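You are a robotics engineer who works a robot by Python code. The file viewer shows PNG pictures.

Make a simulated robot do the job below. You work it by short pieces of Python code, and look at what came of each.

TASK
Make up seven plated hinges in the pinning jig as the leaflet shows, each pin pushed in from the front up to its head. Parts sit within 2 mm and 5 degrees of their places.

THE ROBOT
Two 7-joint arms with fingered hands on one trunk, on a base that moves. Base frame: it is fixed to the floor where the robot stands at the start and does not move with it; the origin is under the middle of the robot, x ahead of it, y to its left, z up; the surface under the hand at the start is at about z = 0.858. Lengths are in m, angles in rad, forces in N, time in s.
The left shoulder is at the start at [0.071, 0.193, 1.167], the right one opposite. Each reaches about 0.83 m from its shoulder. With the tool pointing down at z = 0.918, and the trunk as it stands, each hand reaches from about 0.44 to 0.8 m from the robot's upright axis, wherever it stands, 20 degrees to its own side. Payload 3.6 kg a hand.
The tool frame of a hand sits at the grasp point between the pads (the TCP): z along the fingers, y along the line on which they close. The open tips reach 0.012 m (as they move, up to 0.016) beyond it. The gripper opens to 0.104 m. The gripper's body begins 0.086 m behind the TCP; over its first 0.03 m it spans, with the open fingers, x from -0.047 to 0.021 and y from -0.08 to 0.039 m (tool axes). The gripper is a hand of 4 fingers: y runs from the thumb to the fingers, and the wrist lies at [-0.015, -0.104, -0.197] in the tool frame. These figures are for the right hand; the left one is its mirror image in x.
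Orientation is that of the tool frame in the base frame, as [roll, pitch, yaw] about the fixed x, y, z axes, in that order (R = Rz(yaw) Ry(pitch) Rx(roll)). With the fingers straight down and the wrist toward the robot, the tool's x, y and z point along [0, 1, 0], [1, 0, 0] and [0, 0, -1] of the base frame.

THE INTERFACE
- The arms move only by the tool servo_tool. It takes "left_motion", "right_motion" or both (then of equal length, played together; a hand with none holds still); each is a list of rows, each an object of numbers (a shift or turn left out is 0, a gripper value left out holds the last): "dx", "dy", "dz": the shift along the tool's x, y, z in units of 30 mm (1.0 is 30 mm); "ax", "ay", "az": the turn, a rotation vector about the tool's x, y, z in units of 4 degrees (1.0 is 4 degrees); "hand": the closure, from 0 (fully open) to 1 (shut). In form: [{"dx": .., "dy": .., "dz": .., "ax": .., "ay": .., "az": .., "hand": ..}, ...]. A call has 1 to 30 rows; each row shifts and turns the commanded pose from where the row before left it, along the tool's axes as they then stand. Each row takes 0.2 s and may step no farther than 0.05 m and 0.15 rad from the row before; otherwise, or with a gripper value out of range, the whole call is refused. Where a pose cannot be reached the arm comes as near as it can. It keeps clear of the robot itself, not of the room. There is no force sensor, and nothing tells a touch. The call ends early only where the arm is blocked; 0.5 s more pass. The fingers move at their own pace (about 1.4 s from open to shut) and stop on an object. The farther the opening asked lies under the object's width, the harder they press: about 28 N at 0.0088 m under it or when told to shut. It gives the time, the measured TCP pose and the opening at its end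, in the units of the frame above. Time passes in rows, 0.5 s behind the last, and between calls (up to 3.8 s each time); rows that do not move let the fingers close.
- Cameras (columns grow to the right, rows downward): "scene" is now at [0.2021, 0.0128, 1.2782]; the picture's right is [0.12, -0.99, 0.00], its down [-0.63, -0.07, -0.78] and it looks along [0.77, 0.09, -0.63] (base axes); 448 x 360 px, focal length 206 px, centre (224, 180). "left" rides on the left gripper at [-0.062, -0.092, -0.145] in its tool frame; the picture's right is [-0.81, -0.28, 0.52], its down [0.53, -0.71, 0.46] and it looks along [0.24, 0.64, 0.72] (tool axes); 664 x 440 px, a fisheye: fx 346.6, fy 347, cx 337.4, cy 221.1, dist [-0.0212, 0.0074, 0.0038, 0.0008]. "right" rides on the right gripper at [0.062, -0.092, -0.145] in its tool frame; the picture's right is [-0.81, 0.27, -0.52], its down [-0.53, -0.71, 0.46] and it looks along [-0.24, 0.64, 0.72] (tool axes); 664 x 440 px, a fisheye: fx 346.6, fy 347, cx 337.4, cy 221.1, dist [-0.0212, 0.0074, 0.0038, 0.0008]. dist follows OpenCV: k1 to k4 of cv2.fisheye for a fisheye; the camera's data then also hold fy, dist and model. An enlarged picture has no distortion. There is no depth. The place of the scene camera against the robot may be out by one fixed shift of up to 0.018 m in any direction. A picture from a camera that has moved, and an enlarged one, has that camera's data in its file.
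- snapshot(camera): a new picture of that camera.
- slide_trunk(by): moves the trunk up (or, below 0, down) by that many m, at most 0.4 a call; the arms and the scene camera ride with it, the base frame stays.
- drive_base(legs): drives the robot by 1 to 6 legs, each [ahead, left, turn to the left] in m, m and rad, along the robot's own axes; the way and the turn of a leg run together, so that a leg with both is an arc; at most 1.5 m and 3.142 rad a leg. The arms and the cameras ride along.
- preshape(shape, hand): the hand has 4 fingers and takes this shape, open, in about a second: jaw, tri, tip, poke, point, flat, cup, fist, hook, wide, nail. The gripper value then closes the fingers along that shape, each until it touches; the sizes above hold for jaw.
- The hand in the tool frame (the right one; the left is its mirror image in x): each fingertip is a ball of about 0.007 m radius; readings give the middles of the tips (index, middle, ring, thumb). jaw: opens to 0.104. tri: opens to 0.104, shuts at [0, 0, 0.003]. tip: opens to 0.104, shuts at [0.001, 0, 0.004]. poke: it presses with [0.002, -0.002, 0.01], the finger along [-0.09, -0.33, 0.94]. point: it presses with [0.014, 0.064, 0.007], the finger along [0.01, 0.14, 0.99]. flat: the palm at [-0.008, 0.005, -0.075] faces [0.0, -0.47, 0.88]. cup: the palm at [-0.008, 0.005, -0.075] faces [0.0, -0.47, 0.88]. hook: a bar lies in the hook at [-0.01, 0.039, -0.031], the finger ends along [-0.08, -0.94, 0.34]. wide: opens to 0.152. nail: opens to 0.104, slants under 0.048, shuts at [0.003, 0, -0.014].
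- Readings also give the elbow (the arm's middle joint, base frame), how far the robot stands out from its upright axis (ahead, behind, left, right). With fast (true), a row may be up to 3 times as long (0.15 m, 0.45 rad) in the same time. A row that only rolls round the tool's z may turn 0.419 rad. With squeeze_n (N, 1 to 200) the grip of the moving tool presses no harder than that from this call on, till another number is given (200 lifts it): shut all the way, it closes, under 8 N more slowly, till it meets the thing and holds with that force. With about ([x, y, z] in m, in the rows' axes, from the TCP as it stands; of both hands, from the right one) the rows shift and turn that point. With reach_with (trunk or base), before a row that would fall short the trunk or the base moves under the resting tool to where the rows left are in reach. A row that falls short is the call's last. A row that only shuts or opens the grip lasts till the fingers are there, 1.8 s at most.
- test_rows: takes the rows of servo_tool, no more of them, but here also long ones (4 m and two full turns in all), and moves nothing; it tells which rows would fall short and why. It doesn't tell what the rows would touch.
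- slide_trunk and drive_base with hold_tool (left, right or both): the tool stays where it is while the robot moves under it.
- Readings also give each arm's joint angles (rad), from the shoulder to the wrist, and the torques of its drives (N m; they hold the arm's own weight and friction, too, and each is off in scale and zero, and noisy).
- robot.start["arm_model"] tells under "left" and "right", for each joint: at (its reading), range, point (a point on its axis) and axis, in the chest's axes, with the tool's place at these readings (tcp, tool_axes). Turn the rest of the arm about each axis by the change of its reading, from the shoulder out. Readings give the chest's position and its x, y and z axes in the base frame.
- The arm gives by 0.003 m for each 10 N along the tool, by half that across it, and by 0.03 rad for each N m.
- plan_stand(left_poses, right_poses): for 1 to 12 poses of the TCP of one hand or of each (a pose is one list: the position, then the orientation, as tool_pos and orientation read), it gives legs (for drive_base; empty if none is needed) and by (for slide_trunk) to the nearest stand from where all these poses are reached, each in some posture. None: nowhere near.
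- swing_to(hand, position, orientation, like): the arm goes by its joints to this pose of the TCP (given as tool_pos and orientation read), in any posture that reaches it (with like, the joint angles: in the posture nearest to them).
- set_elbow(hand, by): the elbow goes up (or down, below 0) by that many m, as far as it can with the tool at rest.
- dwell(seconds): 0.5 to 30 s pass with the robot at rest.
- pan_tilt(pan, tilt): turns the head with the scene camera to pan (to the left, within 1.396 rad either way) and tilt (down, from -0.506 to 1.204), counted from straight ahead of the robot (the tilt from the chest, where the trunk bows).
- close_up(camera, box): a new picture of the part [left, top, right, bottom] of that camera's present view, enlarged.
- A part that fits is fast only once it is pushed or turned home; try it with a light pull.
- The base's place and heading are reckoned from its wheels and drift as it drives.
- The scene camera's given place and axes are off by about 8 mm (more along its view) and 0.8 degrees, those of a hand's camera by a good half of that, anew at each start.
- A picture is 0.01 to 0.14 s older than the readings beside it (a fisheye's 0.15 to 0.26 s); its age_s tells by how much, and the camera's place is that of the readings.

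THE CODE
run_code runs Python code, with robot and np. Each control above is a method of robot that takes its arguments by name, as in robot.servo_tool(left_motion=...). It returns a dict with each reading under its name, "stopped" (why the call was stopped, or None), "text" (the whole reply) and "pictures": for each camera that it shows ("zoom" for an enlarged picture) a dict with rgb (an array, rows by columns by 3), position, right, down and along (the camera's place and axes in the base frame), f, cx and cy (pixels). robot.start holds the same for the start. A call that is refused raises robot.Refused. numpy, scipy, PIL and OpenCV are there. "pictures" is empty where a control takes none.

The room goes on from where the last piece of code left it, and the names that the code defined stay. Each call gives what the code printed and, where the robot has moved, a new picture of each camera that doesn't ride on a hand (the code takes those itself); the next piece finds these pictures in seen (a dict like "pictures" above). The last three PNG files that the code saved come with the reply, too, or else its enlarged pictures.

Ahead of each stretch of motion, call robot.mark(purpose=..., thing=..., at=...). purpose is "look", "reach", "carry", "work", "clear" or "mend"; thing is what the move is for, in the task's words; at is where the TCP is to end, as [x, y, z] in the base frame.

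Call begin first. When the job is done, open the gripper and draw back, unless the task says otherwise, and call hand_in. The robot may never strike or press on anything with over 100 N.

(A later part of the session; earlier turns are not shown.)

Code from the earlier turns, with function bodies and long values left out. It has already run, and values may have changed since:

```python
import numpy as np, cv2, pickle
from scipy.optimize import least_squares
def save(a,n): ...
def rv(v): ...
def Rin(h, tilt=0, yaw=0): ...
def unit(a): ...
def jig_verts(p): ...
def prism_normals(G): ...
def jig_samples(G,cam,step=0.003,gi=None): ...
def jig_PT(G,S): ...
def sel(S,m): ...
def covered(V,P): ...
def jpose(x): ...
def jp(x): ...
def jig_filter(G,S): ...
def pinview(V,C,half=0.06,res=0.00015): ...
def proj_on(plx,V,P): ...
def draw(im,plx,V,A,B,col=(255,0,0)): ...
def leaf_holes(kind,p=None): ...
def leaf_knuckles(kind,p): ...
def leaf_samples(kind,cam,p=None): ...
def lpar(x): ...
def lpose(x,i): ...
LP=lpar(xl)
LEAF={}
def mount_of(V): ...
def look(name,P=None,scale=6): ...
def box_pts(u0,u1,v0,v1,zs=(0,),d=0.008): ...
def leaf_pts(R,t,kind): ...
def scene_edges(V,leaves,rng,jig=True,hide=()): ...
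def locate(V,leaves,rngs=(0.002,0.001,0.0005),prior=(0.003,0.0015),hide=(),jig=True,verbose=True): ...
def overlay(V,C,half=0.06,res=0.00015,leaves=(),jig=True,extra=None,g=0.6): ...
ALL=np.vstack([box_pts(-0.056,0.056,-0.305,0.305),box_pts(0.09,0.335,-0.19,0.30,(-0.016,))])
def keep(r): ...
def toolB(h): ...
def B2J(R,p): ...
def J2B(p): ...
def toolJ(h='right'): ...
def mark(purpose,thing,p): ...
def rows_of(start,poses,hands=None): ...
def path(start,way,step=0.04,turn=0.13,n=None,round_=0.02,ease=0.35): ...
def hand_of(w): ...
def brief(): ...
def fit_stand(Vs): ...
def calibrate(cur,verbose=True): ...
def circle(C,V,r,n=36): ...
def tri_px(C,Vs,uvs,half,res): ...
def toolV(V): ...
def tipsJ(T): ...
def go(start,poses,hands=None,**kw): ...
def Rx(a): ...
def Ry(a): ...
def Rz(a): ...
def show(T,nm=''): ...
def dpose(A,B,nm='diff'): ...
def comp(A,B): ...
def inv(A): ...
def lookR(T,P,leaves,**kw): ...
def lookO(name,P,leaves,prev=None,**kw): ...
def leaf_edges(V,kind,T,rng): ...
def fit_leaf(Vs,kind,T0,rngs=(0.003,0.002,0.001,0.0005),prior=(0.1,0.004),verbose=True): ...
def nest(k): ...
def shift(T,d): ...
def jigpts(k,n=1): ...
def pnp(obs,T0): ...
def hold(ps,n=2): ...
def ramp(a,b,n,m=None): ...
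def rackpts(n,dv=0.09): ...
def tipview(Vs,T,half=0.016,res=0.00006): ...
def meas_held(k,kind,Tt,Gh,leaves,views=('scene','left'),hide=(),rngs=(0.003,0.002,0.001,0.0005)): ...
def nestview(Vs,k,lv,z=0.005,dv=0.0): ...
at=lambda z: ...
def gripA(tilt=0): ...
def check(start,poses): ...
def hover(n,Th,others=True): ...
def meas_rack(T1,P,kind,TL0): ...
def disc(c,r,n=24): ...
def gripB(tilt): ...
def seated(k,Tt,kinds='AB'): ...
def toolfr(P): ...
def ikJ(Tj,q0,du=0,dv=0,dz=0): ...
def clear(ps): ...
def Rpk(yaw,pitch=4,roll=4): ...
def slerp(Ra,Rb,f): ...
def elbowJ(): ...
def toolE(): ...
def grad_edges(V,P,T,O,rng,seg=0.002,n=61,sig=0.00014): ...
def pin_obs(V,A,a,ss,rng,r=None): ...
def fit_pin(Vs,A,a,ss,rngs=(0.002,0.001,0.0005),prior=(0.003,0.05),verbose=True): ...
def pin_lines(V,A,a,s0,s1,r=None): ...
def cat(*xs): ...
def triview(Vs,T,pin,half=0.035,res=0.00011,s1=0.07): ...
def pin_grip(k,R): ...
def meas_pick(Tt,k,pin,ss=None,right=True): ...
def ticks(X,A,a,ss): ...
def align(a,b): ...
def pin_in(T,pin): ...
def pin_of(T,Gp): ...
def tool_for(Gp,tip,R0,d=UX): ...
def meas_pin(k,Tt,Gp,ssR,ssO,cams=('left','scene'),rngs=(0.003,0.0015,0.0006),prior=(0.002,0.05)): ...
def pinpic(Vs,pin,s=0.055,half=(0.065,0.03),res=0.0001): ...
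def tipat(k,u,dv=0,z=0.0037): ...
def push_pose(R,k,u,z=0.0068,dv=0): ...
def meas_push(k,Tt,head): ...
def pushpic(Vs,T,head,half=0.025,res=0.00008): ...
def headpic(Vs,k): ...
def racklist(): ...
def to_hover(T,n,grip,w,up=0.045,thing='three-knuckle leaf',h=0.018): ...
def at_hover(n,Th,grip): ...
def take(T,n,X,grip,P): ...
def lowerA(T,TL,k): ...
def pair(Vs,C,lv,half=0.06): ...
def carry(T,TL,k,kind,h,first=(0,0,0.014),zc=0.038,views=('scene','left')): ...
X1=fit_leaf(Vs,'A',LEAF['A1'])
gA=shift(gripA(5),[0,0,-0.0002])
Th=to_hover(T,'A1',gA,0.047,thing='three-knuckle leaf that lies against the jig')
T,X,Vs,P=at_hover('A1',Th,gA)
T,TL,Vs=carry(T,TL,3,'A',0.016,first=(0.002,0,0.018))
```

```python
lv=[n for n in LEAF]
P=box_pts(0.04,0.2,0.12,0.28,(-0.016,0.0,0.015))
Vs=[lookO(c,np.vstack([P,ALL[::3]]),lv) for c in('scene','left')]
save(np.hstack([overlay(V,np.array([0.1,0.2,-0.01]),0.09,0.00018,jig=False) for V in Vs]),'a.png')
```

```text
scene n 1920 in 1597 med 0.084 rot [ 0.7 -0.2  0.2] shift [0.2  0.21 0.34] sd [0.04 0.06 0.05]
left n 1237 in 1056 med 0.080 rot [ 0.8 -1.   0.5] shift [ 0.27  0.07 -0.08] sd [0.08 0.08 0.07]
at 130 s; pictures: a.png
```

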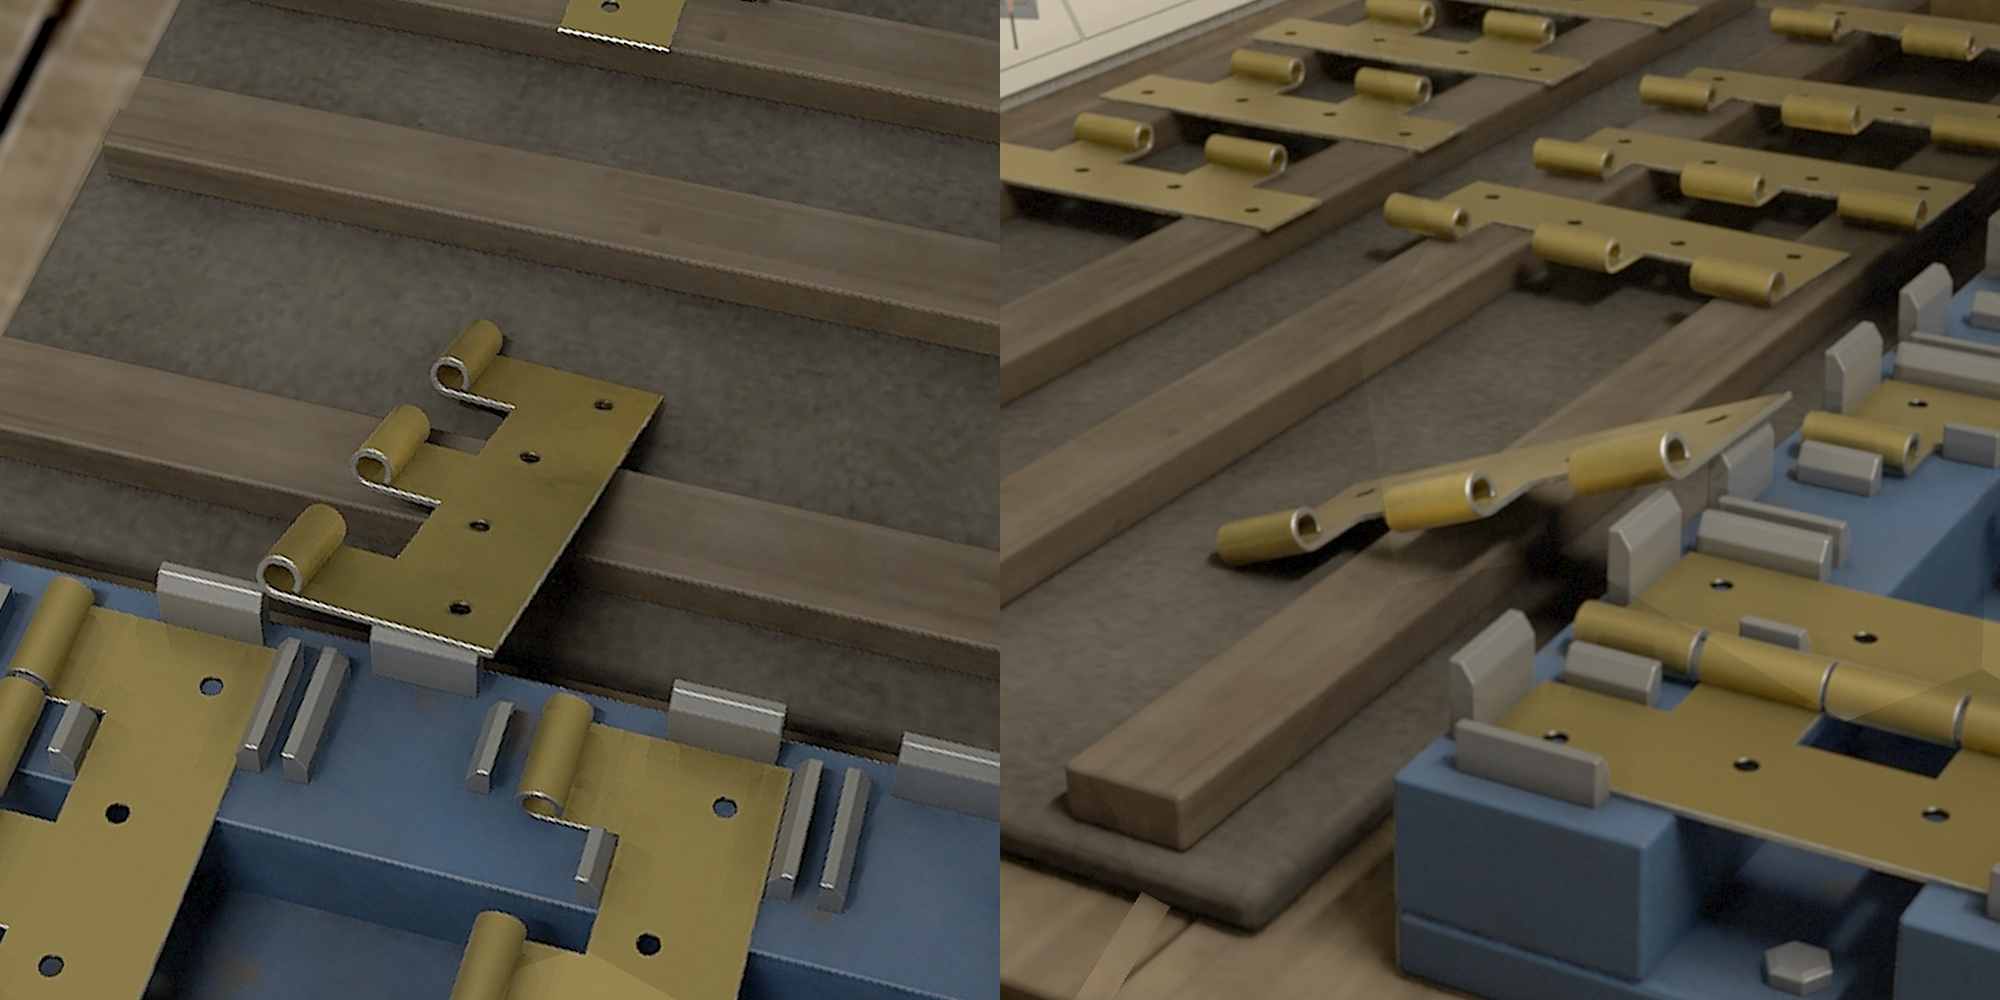

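```python
C=np.array([0.1,0.2,-0.01])
pv=pinview(Vs[0],C,0.09,0.00018)
# holes in the scene view
hs=np.array([[460,608],[480,525],[530,457],[603,405]])
H=leaf_holes('A'); print(H)
X0=shift(X1,[-0.001,-0.029,0])
Hs=np.array([[-LP['ha'],-LP['hy0'],1.1],[-LP['hb'],-LP['hy1'],1.1],[LP['hb'],-LP['hy1'],1.1],[LP['ha'],-LP['hy0'],1.1]])/1000
D=np.array([unit(pv.at(h)[0]-Vs[0].t) for h in hs])
def f(x):
    R=rv(x[:3])@X0[0];t=X0[1]+x[3:]; W=Hs@R.T+t-Vs[0].t
    return np.r_[np.cross(W,D).ravel()/0.0002,x[:2]/0.02,x[5]/0.001]
s=least_squares(f,np.zeros(6),x_scale=1e-3); X0=(rv(s.x[:3])@X0[0],X0[1]+s.x[3:]); show(X0); print(s.fun.round(1))
X1=fit_leaf(Vs,'A',X0); show(X1)
save(np.hstack([overlay(V,X1[1]+[0,-0.017,0],0.065,0.00013,leaves=[('A',X1)],jig=False) for V in Vs]),'a.png')
```

```text
[[ 0.0411 -0.0284  0.0011]
 [ 0.014  -0.0224  0.0011]
 [-0.014  -0.0224  0.0011]
 [-0.0411 -0.0284  0.0011]]
 [100.56 221.1   -6.53] [ 0.12 23.18 -4.7 ]
[ 0.2 -0.2  0.1 -0.2  0.1 -0.1 -0.3  0.4 -0.1  0.2 -0.2  0.1 -0.2  0.4 -0.1]
leaf [('scene', 124, 96), ('left', 33, 28)] med 0.074 sd [0.19 0.06 0.1 ] [0.1  0.04 0.11]
 [ 98.93 220.66  -5.76] [-1.58 23.26 -4.78]
at 130 s; pictures: a.png
```

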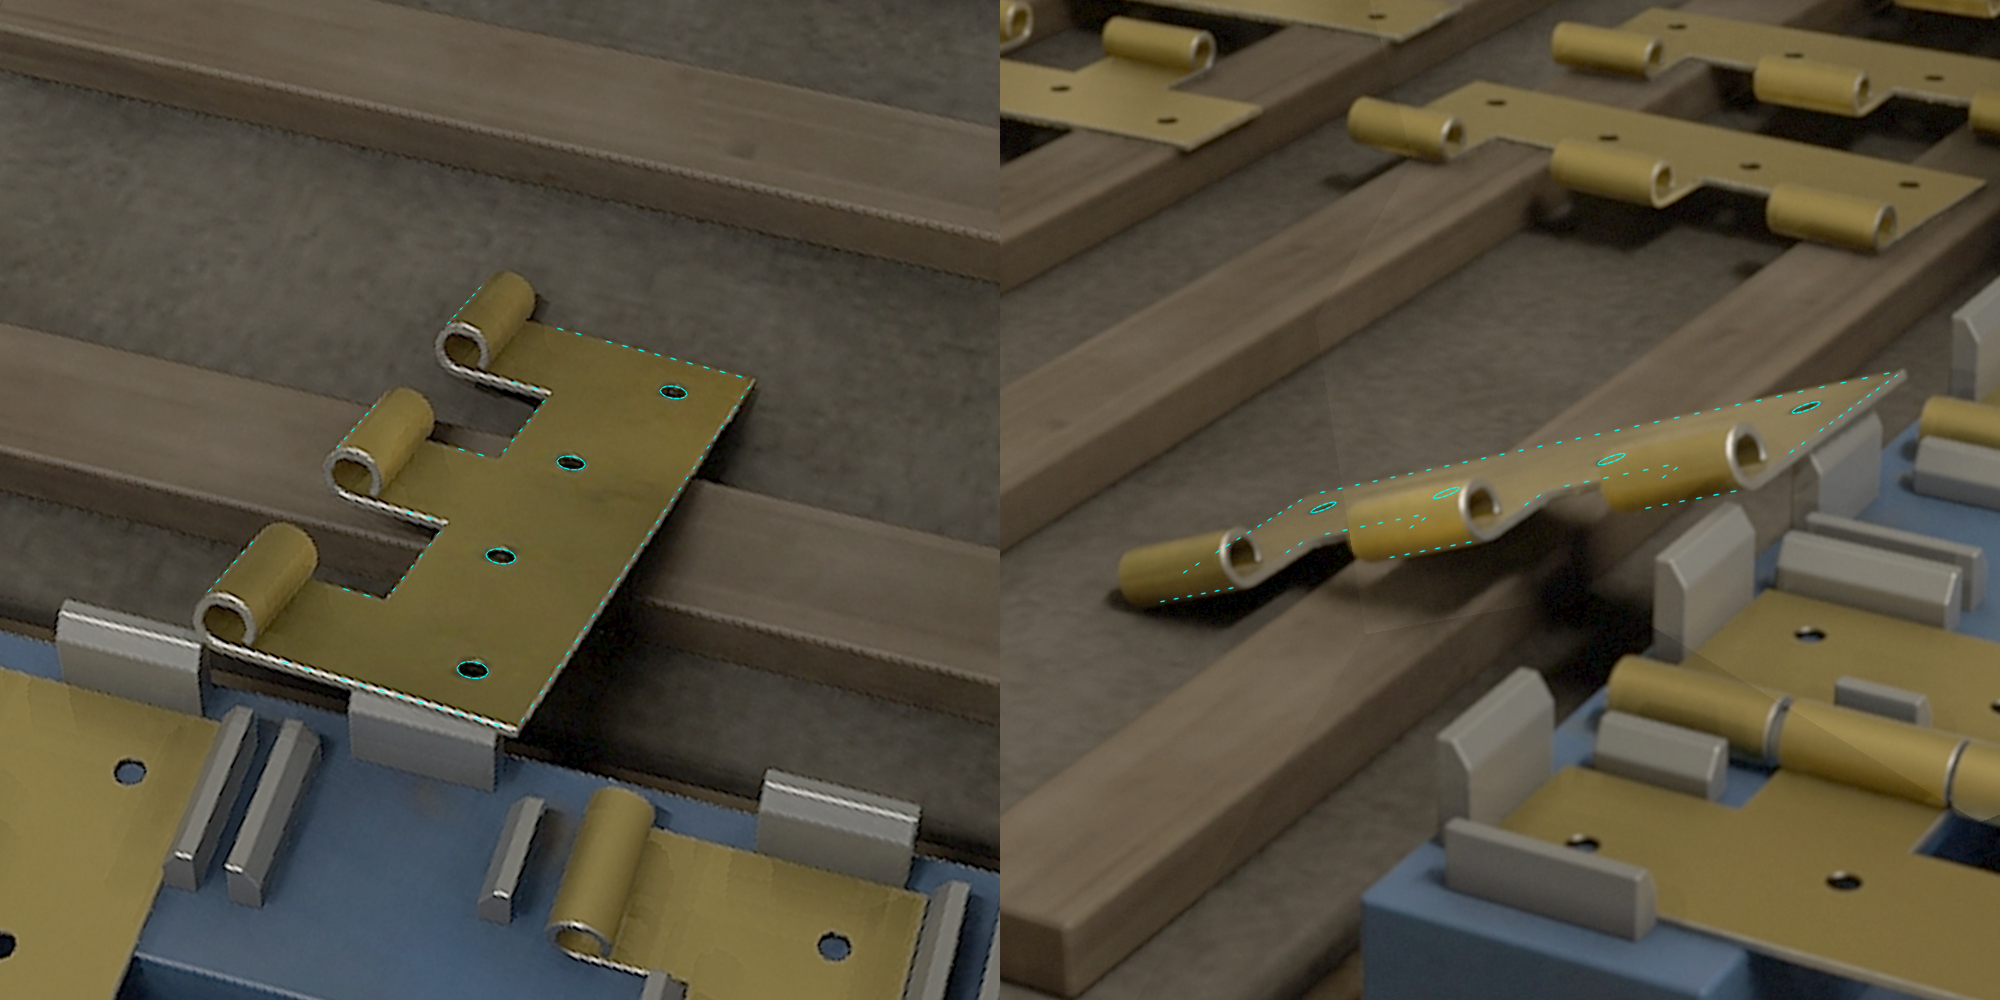

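```python
LEAF['A1']=X1
src='''
def gripA(tilt=0):
    R=Rx(5.9)@Rin('right',tilt); return R,np.array([0,-0.0168,0.00125])-R@[0,0,0.0037]
def to_hover(T,n,grip,w,thing='three-knuckle leaf',h=0.018,purpose='reach'):
    Tg=comp(LEAF[n],grip); Th=shift(Tg,[0,0,h]); d=unit(np.r_[(Th[1]-T[1])[:2],0]); ztop=max(0.042,T[1][2])
    mark(purpose,thing,Tg[1])
    way=[(T[0],np.r_[T[1][:2]+(d[:2]*0.0 if T[1][2]<0.02 else d[:2]*0.02),ztop]),(Th[0],np.r_[Th[1][:2]-d[:2]*0.03,max(0.036,Th[1][2]+0.015)]),Th]
    ps=hold(path(T,way,step=0.035,round_=0.022,ease=0.8),4)
    assert check(T,ps)
    go(T,ps,[None]+[hand_of(w)]*(len(ps)-1),squeeze_n=200); brief()
    return Th
def tips_in(T,X): return ((tipsJ(T)[[0,3]]-X[1])@X[0]*1000).round(1).tolist(),((T[1]+T[0]@[0,0,0.0037]-X[1])@X[0]*1000).round(1).tolist()
def descend(T,n,X,grip,P):
    Tg=comp(X,grip)
    go(T,hold(path(T,[(Tg[0],Tg[1]+(T[1]-Tg[1])*[0,0,0.55]),Tg],n=4,round_=0.004,ease=0.8),2))
    return down_look(n,X,grip,P)
def down_look(n,X,grip,P):
    Tg=comp(X,grip); lv=[m for m in LEAF if m!=n]
    S=lookO('scene',np.vstack([P,ALL[::3]]),lv); V=lookR(Tg,P,lv,scale=4.5); T=toolV(V); dpose(T,Tg,'tool err'); dpose(T,toolE(),'vs reading')
    TL=fit_leaf([V,S],n[0],X); dpose(TL,X,'leaf moved'); print('tips, pinch in leaf',tips_in(T,TL))
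    return T,TL,[V,S]
def close_on(T,n,X,grip,P,fix=True):
    Tg=comp(X,grip) if fix else T
    go(T,[Tg,Tg],[None,1.0] if fix else [1.0,None],squeeze_n=5); brief()
    out=down_look(n,X,grip,P); LEAF.pop(n,None)
    return out
'''
open('/workdir/runs/start0/lib22.py','w').write(src); exec(src)
gA=gripA(5)
T=toolE()
Th=to_hover(T,'A1',gA,0.048,thing='three-knuckle leaf that slipped',purpose='mend')
T,X,Vs,P=at_hover('A1',Th,gA)
save(pair(Vs,X[1]+[0,-0.017,0],[('A',X)]),'a.png')
```

```text
t 132.7 tcpJ [ 99.8 203.6  18.5] rpy [175.9 -18.2 174.8] w 0.0444 q [1.812, 0.449, -1.504, 1.545, 1.941, -0.984, -0.469]
 tips [[0.0, 0.0309, 0.0045], [-0.0085, -0.003, -0.0472], [-0.0253, -0.0071, -0.0556], [-0.0006, -0.0317, 0.0041]]
right n 473 in 380 med 0.104 rot [-0.8 -1.7 -0.8] shift [ 0.09 -0.22 -0.76] sd [0.18 0.12 0.15]
scene n 2246 in 1959 med 0.076 rot [ 0.6 -0.4  0.2] shift [0.1  0.28 0.27] sd [0.04 0.06 0.05]
leaf [('right', 89, 80), ('scene', 127, 89)] med 0.077 sd [0.2  0.08 0.11] [0.05 0.05 0.09]
leaf vs model [ 0.11 -0.02  0.01] [ 0.3  -0.02 -0.08]
tool err [ 0.43 -0.35 -0.79] [-0.04 -0.1  -0.05]
vs reading [ 0.54 -0.89 -0.15] [ 0.04 -0.03 -0.01]
tips in leaf [[-6.4, 13.4, 19.5], [-5.9, -49.0, 13.8]]
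at 133 s; pictures: scene, a.png
```

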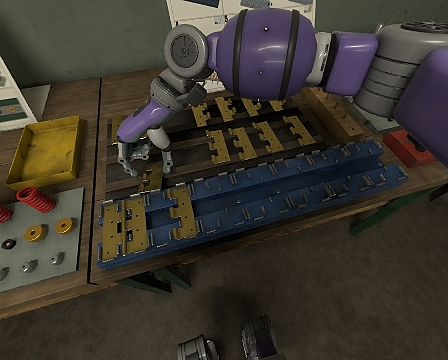

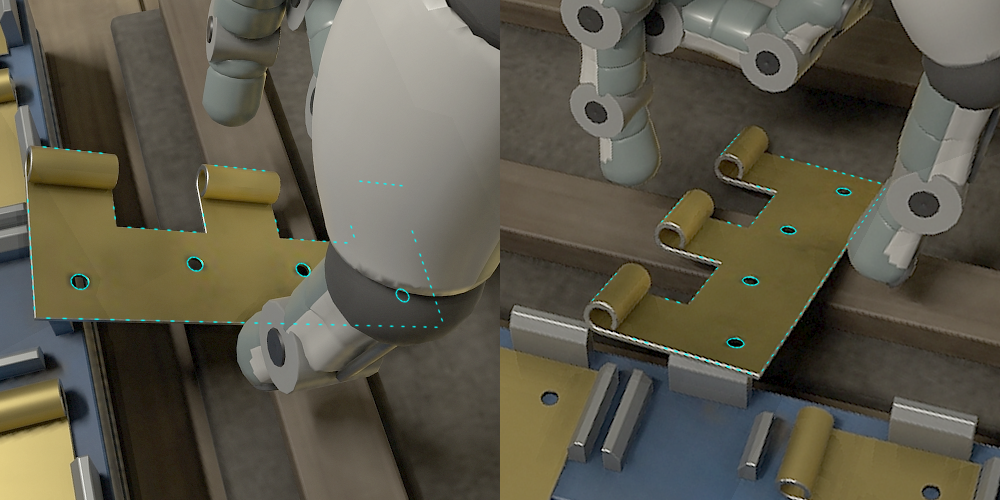

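```python
T,X,Vs=descend(T,'A1',X,gA,P); brief()
save(pair(Vs,X[1]+[0,-0.017,0],[('A',X)]),'a.png'); save(tipview(Vs,T),'b.png')
```

```text
scene n 2141 in 1821 med 0.080 rot [ 0.7 -0.4  0.2] shift [0.11 0.24 0.29] sd [0.05 0.06 0.05]
right n 407 in 323 med 0.098 rot [-4.5  2.  -0.4] shift [0.22 0.31 0.65] sd [0.19 0.12 0.18]
tool err [-0.06 -0.39  0.16] [-0.26  0.12 -0.02]
vs reading [ 0.83  0.02 -0.82] [ 0.13  0.16 -0.07]
leaf [('right', 90, 79), ('scene', 130, 73)] med 0.127 sd [0.2  0.08 0.11] [0.05 0.05 0.09]
leaf moved [ 0.1  -0.15 -0.16] [-0.06 -0.06 -0.11]
tips, pinch in leaf ([[-0.1, 13.8, 3.7], [0.4, -48.6, -2.0]], [-0.2, -17.1, 1.5])
t 134.0 tcpJ [ 99.1 202.6   2. ] rpy [175.9 -18.2 174.8] w 0.0444 q [1.778, 0.443, -1.51, 1.527, 1.925, -0.97, -0.492]
 tips [[0.0, 0.0309, 0.0045], [-0.0085, -0.003, -0.0472], [-0.0253, -0.0071, -0.0556], [-0.0006, -0.0317, 0.0041]]
at 134 s; pictures: scene, a.png, b.png
```

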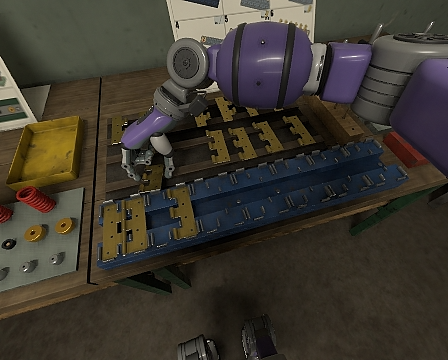

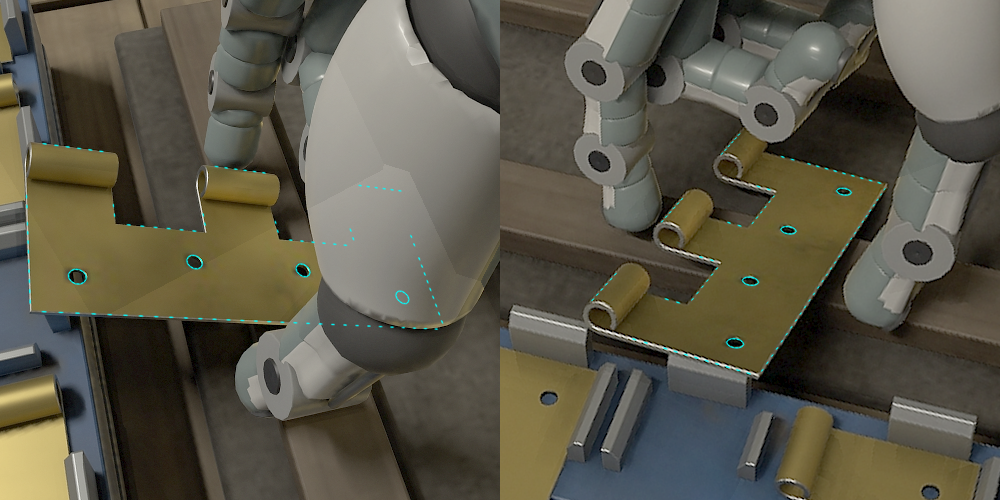

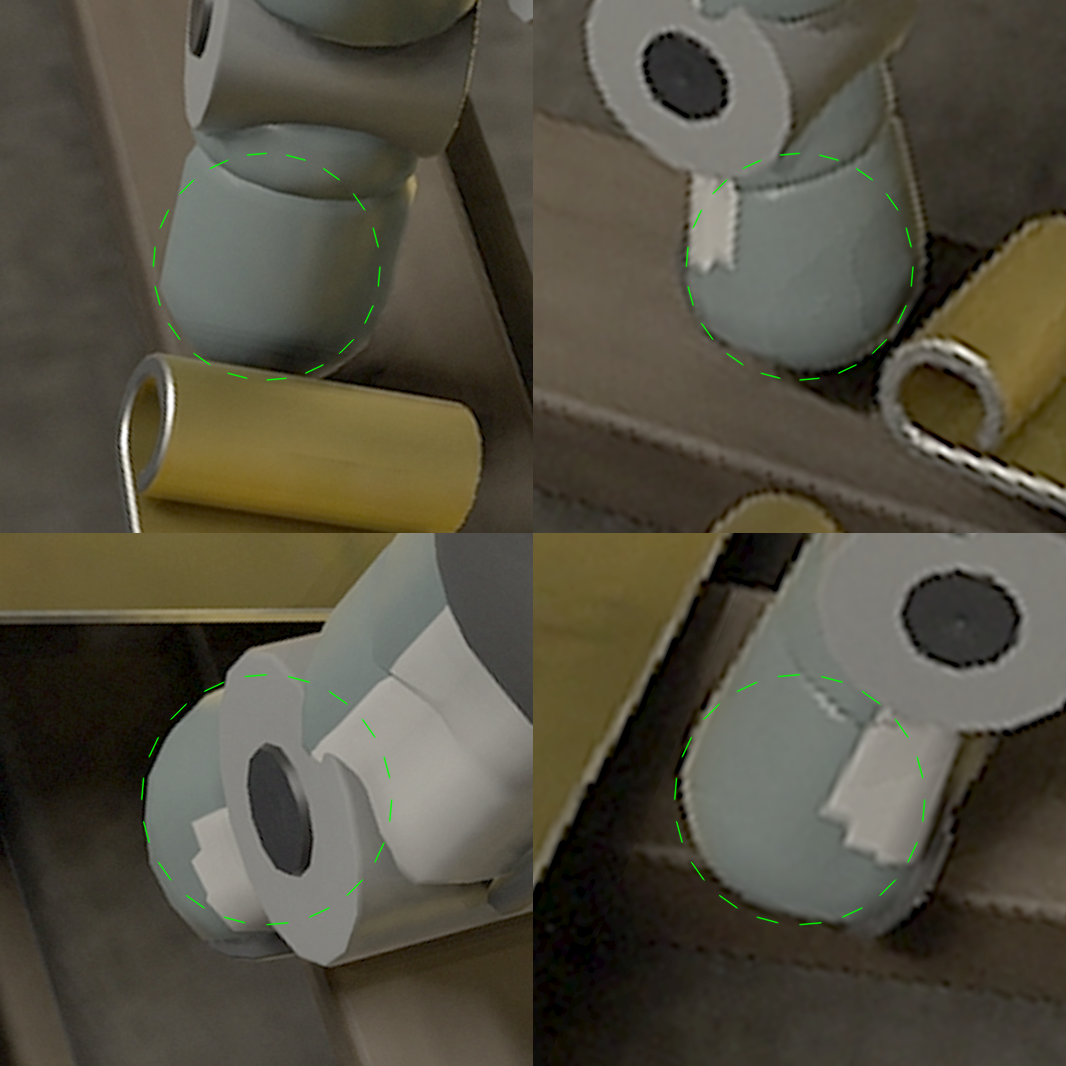

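```python
T,TL,Vs=close_on(T,'A1',X,gA,P)
save(pair(Vs,X[1]+[0,-0.017,0],[('A',TL)]),'a.png'); save(tipview(Vs,T),'b.png')
```

```text
t 135.3 tcpJ [ 99.9 204.    1.8] rpy [175.3 -18.  174.9] w 0.0367 q [1.773, 0.443, -1.506, 1.527, 1.927, -0.965, -0.499]
 tips [[0.0002, 0.0257, 0.0039], [-0.0078, -0.003, -0.0508], [-0.0248, -0.0068, -0.0589], [-0.0004, -0.0243, 0.0036]]
scene n 2131 in 1835 med 0.079 rot [ 0.6 -0.4  0.2] shift [0.13 0.26 0.38] sd [0.05 0.06 0.05]
right n 402 in 328 med 0.095 rot [4.6 0.3 1.8] shift [ 0.49  0.18 -0.3 ] sd [0.19 0.12 0.18]
tool err [0.28 0.92 0.14] [0.26 0.02 0.1 ]
vs reading [ 0.41 -0.25 -0.79] [0.06 0.28 0.  ]
leaf [('right', 83, 49), ('scene', 108, 66)] med 0.142 sd [0.23 0.09 0.14] [0.06 0.06 0.1 ]
leaf moved [0.37 1.65 0.25] [ 1.35 -0.03 -0.06]
tips, pinch in leaf ([[-0.2, 8.1, 3.5], [0.1, -41.7, -0.4]], [-0.1, -17.5, 1.5])
at 135 s; pictures: scene, a.png, b.png
```

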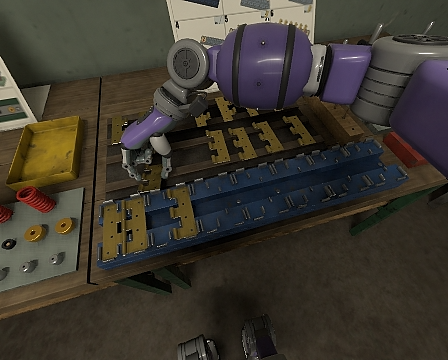

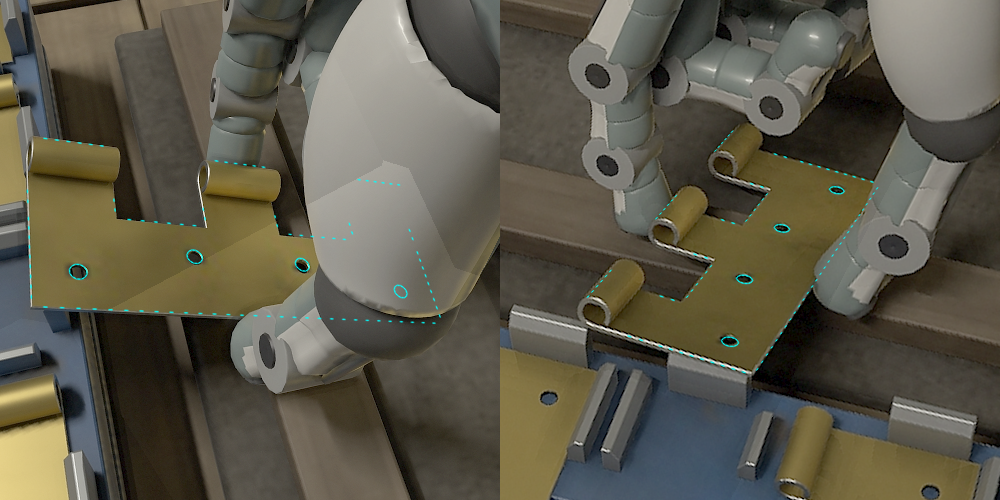

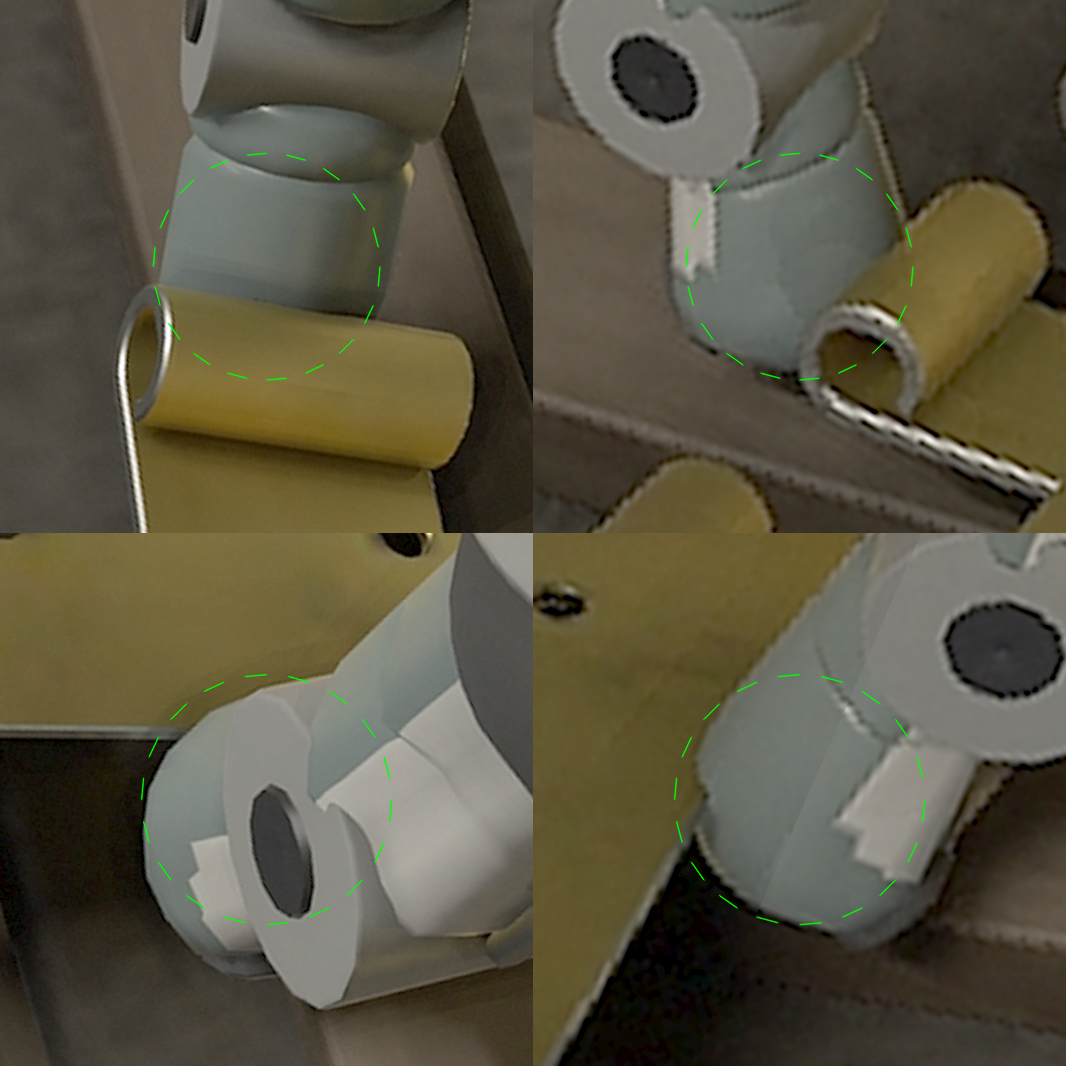

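```python
r=robot.snapshot(camera='right'); print(r['text'][:900]); keep(r)
T,TL2,Vs=down_look('A1',TL,comp(inv(TL),T),P)
save(pair(Vs,X[1]+[0,-0.017,0],[('A',TL2)]),'a.png'); save(tipview(Vs,T),'b.png')
```

```text
taken
scene n 2131 in 1832 med 0.081 rot [ 0.6 -0.4  0.2] shift [0.12 0.25 0.39] sd [0.05 0.06 0.05]
right n 409 in 324 med 0.101 rot [ 0.   0.2 -0.3] shift [ 0.   -0.03 -0.  ] sd [0.19 0.12 0.18]
tool err [ 0.   -0.03 -0.  ] [ 0.    0.01 -0.01]
vs reading [ 0.41 -0.28 -0.79] [ 0.07  0.29 -0.01]
leaf [('right', 79, 45), ('scene', 111, 72)] med 0.141 sd [0.23 0.09 0.13] [0.06 0.06 0.1 ]
leaf moved [0.04 0.02 0.01] [ 0.11 -0.02 -0.06]
tips, pinch in leaf ([[-0.2, 8.1, 3.4], [0.1, -41.8, -0.3]], [-0.2, -17.5, 1.5])
at 135 s; pictures: a.png, b.png
```

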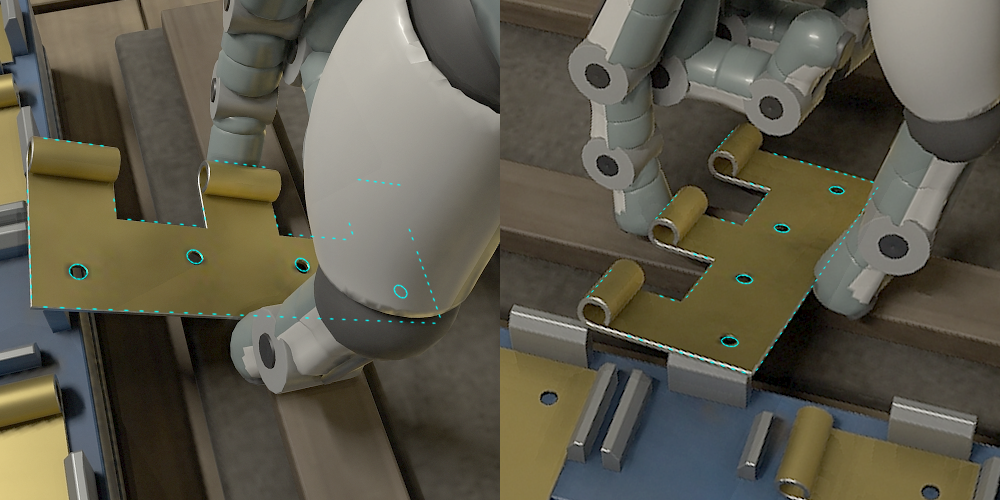

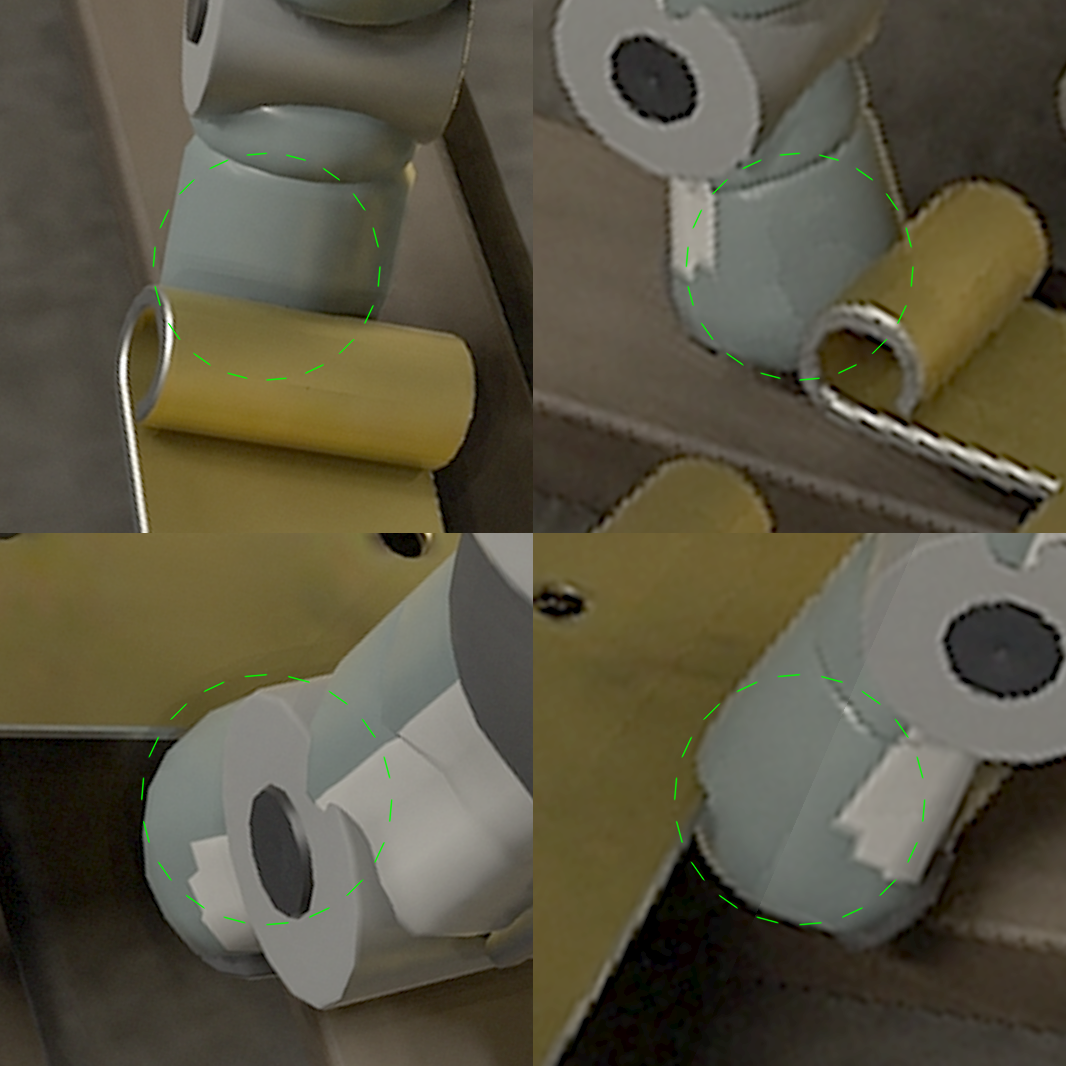

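```python
L=lookO('left',np.vstack([P,leaf_pts(*TL2,'A'),ALL[::3]]),list(LEAF))
for nm,vs in (('right',[Vs[0]]),('scene',[Vs[1]]),('scene+left',[Vs[1],L]),('all',Vs+[L])):
    Y=fit_leaf(vs,'A',TL2,(0.002,0.001,0.0005,0.0004)); show(Y,nm); print('   ',tips_in(T,Y),'by reading',tips_in(toolE(),Y))
    if nm=='scene+left': Ysl=Y
    if nm=='right': Yr=Y
c=Ysl[0]@[0,-0.017,0]+Ysl[1]
save(np.hstack([overlay(V,c,0.04,0.00012,leaves=[('A',Y)],jig=False) for V,Y in ((Vs[0],Yr),(Vs[1],Ysl),(L,Ysl))])[:,:2000],'a.png')
```

```text
left n 1045 in 800 med 0.102 rot [ 0.8 -1.2  0.3] shift [ 0.33 -0.   -0.21] sd [0.08 0.08 0.09]
leaf [('right', 87, 81)] med 0.053 sd [0.34 0.38 0.37] [0.08 0.29 0.42]
right [ 99.65 221.85  -5.98] [ 0.47 23.58 -4.9 ]
    ([[-0.6, 8.4, 3.6], [0.2, -41.5, 0.2]], [-0.3, -17.2, 1.9]) by reading ([[-1.3, 8.7, 4.1], [-0.5, -41.2, 0.8]], [-1.0, -17.0, 2.4])
leaf [('scene', 108, 96)] med 0.052 sd [0.33 0.14 0.19] [0.92 0.27 1.17]
scene [ 98.99 222.2   -5.16] [-0.73 23.43 -4.71]
    ([[0.4, 8.1, 3.3], [1.1, -41.7, -1.2]], [0.6, -17.5, 1.0]) by reading ([[-0.3, 8.3, 3.8], [0.4, -41.5, -0.6]], [-0.1, -17.3, 1.6])
leaf [('scene', 110, 93), ('left', 18, 13)] med 0.057 sd [0.2  0.06 0.11] [0.12 0.05 0.13]
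scene+left [ 98.96 222.18  -5.06] [-0.63 23.48 -4.68]
    ([[0.5, 8.1, 3.2], [1.1, -41.7, -1.2]], [0.7, -17.5, 1.0]) by reading ([[-0.2, 8.3, 3.8], [0.4, -41.5, -0.6]], [0.0, -17.3, 1.5])
leaf [('right', 73, 41), ('scene', 103, 56), ('left', 14, 14)] med 0.156 sd [0.18 0.07 0.11] [0.06 0.05 0.08]
all [ 99.23 221.9   -5.26] [-0.12 23.64 -3.97]
    ([[0.2, 8.4, 3.3], [0.3, -41.5, -1.0]], [0.1, -17.3, 1.1]) by reading ([[-0.5, 8.6, 3.8], [-0.4, -41.2, -0.4]], [-0.5, -17.0, 1.7])
at 135 s; pictures: a.png
```

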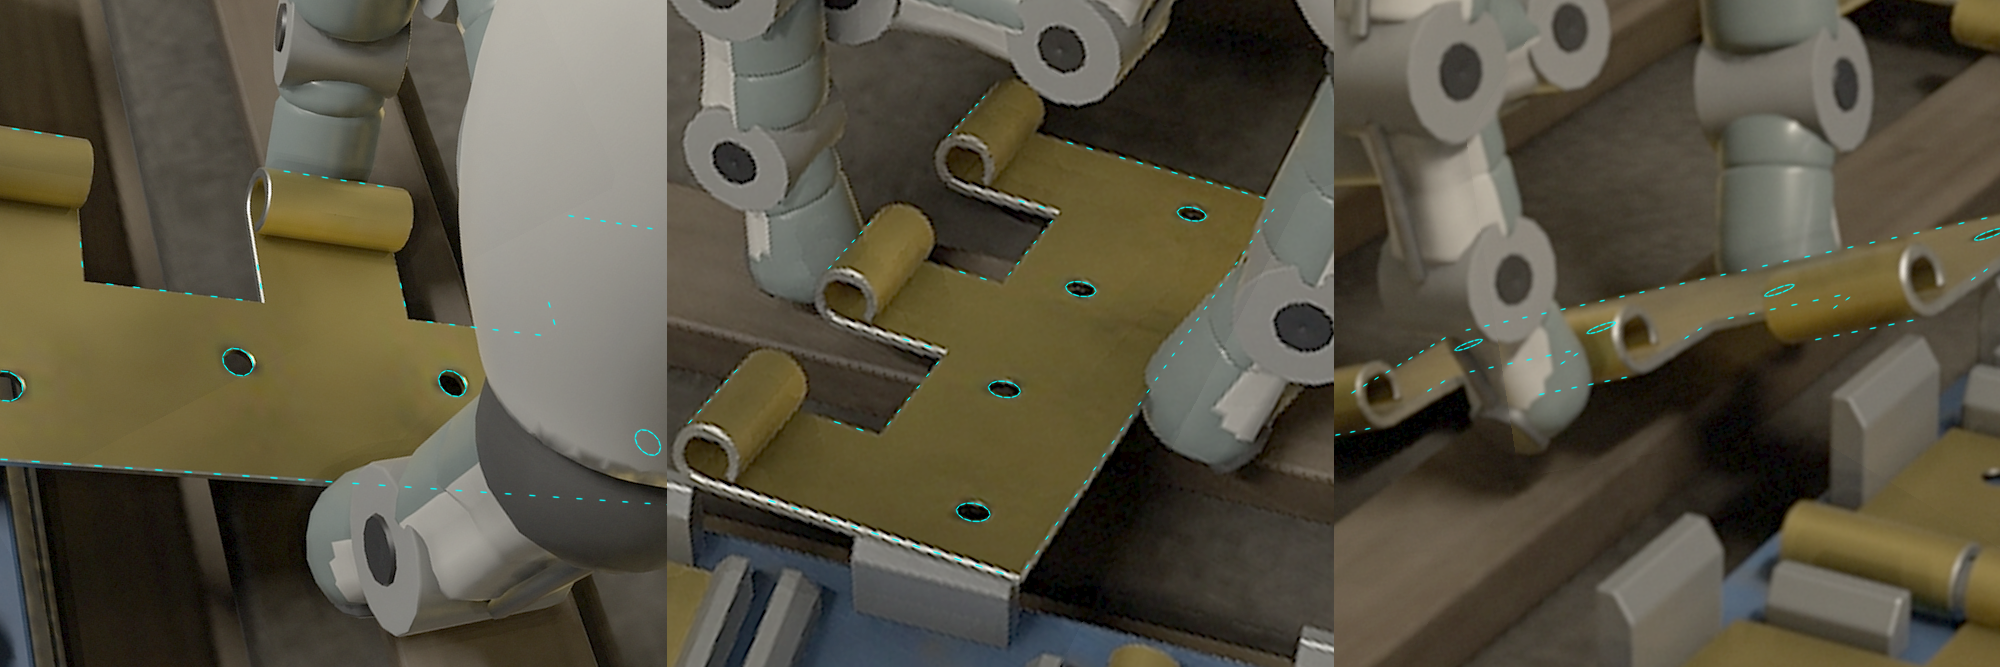

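```python
T=toolE(); TL=Ysl; Gh=comp(inv(T),TL)
mark('carry','three-knuckle leaf to nest 3',nest(3)[1]+[0,-0.017,0.005])
T1=shift(T,[0,0,0.016])
go(T,hold(path(T,[T1],n=4,ease=0.8),2)); brief()
P=np.vstack([P,leaf_pts(*comp(T1,Gh),'A')])
T,TL,Vs=down_look('A1',comp(T1,Gh),inv(Gh),P)
save(pair(Vs,TL[1]+[0,-0.017,0],[('A',TL)]),'a.png'); save(tipview(Vs,T),'b.png')
```

```text
t 136.6 tcpJ [100.3 202.7  17.7] rpy [175.3 -17.9 174.9] w 0.0346 q [1.82, 0.452, -1.518, 1.552, 1.955, -0.965, -0.478]
 tips [[0.0002, 0.0257, 0.0039], [-0.0078, -0.0027, -0.0566], [-0.0251, -0.0059, -0.0626], [0.0001, -0.0259, 0.003]]
scene n 2216 in 1932 med 0.078 rot [ 0.6 -0.4  0.1] shift [0.04 0.17 0.33] sd [0.04 0.06 0.05]
right n 391 in 309 med 0.093 rot [ 2.6  3.4 -0.1] shift [ 0.71 -1.14 -1.18] sd [0.2  0.15 0.21]
tool err [ 0.21 -0.73 -1.01] [ 0.15  0.19 -0.01]
vs reading [-0.2   0.61 -0.85] [ 0.16  0.25 -0.01]
leaf [('right', 87, 63), ('scene', 108, 84)] med 0.114 sd [0.2  0.08 0.13] [0.06 0.05 0.1 ]
leaf moved [ 0.02 -0.77 -1.33] [ 0.23 -0.73  0.82]
tips, pinch in leaf ([[-0.0, 8.4, 4.2], [-0.7, -43.1, 0.0]], [-0.2, -17.2, 1.9])
at 137 s; pictures: scene, a.png, b.png
```

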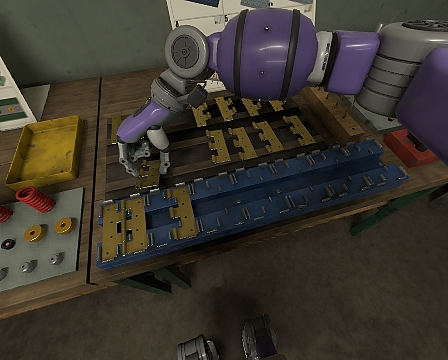

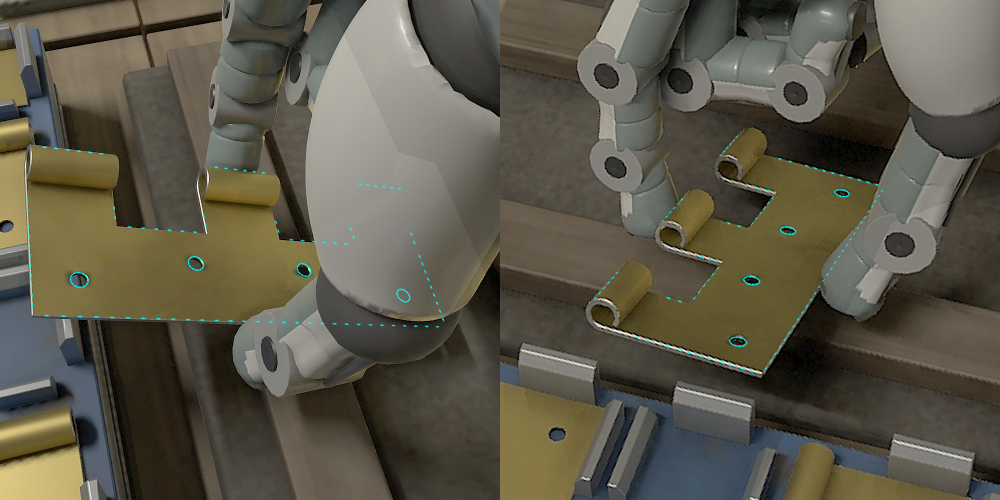

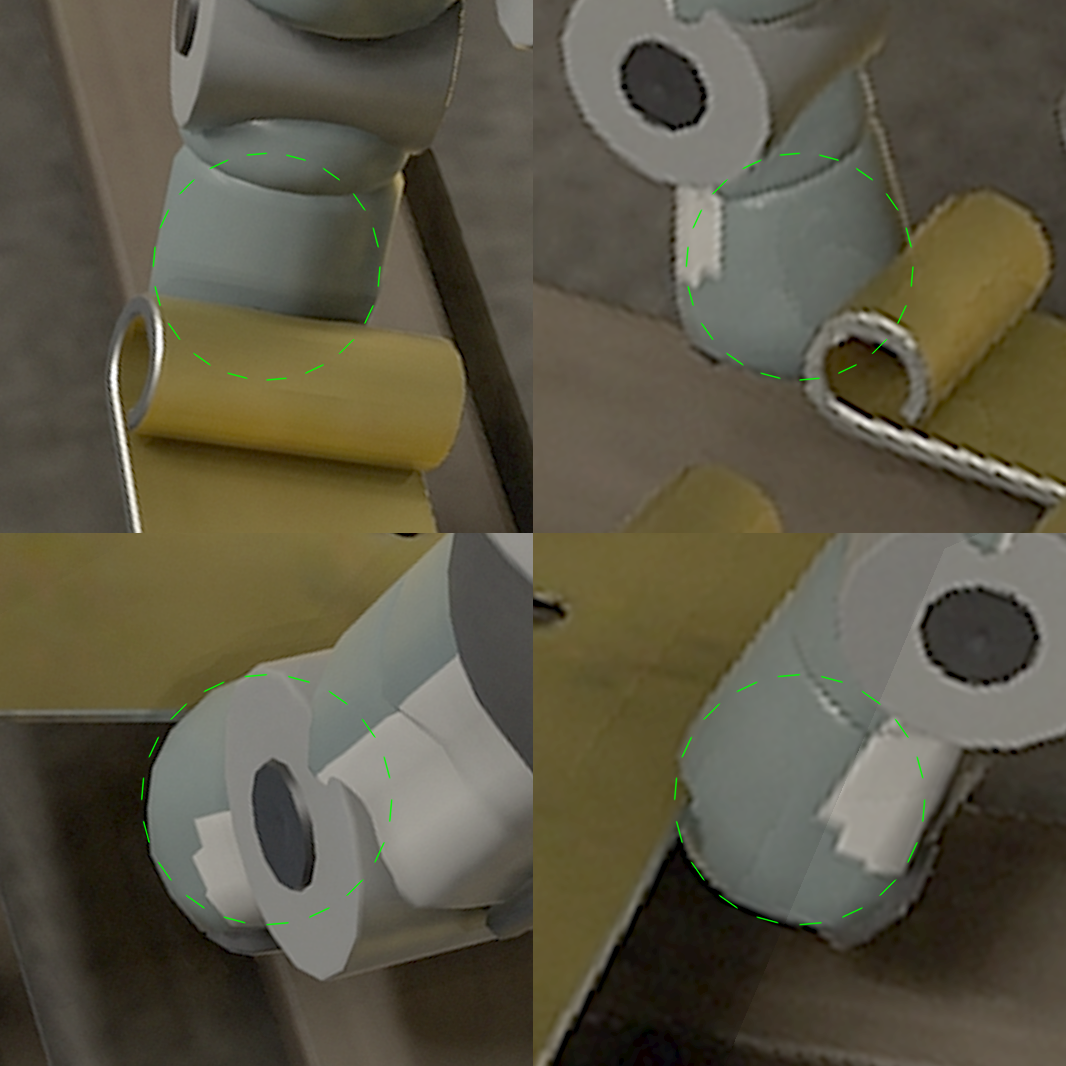

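```python
T,TL,Vs=carry(T,TL,3,'A',0.016,first=(0.0,-0.001,0.005))
print(tips_in(T,TL))
save(nestview(Vs,3,[('A',TL)],z=0.01,dv=-0.015)[:,:2000],'a.png')
```

```text
t 139.5 tcpJ [-1.1 69.5 24.6] rpy [174.6   4.7 178.6] w 0.0373 q [1.822, 1.094, -1.588, 2.349, 1.522, -0.759, -0.41]
 tips [[0.0004, 0.0249, 0.0042], [-0.0083, -0.0025, -0.0572], [-0.0248, -0.0045, -0.0644], [0.0001, -0.0259, 0.003]]
right n 394 in 335 med 0.075 rot [-3.4 -1.9 -2.4] shift [-0.67  0.    1.33] sd [0.12 0.08 0.16]
tool err [-0.17 -0.63  1.14] [-0.19 -0.11 -0.14]
scene n 1946 in 1614 med 0.086 rot [ 0.5 -0.2  0.2] shift [0.13 0.25 0.38] sd [0.04 0.06 0.05]
left n 1223 in 1020 med 0.085 rot [ 0.7 -0.9  0.7] shift [ 0.17  0.1  -0.13] sd [0.08 0.09 0.07]
leaf [('right', 88, 81), ('scene', 88, 81), ('left', 55, 32)] med 0.073 sd [0.19 0.08 0.08] [0.04 0.04 0.05]
slip [ 0.55 -0.53  0.37] [ 0.9   0.24 -1.28]
leaf vs nest [ 0.43 -1.17 17.46] [ 0.7   0.13 -1.42]
([[-0.9, 8.2, 3.3], [-0.3, -42.6, 0.3]], [-0.4, -16.7, 1.8])
at 140 s; pictures: scene, a.png
```

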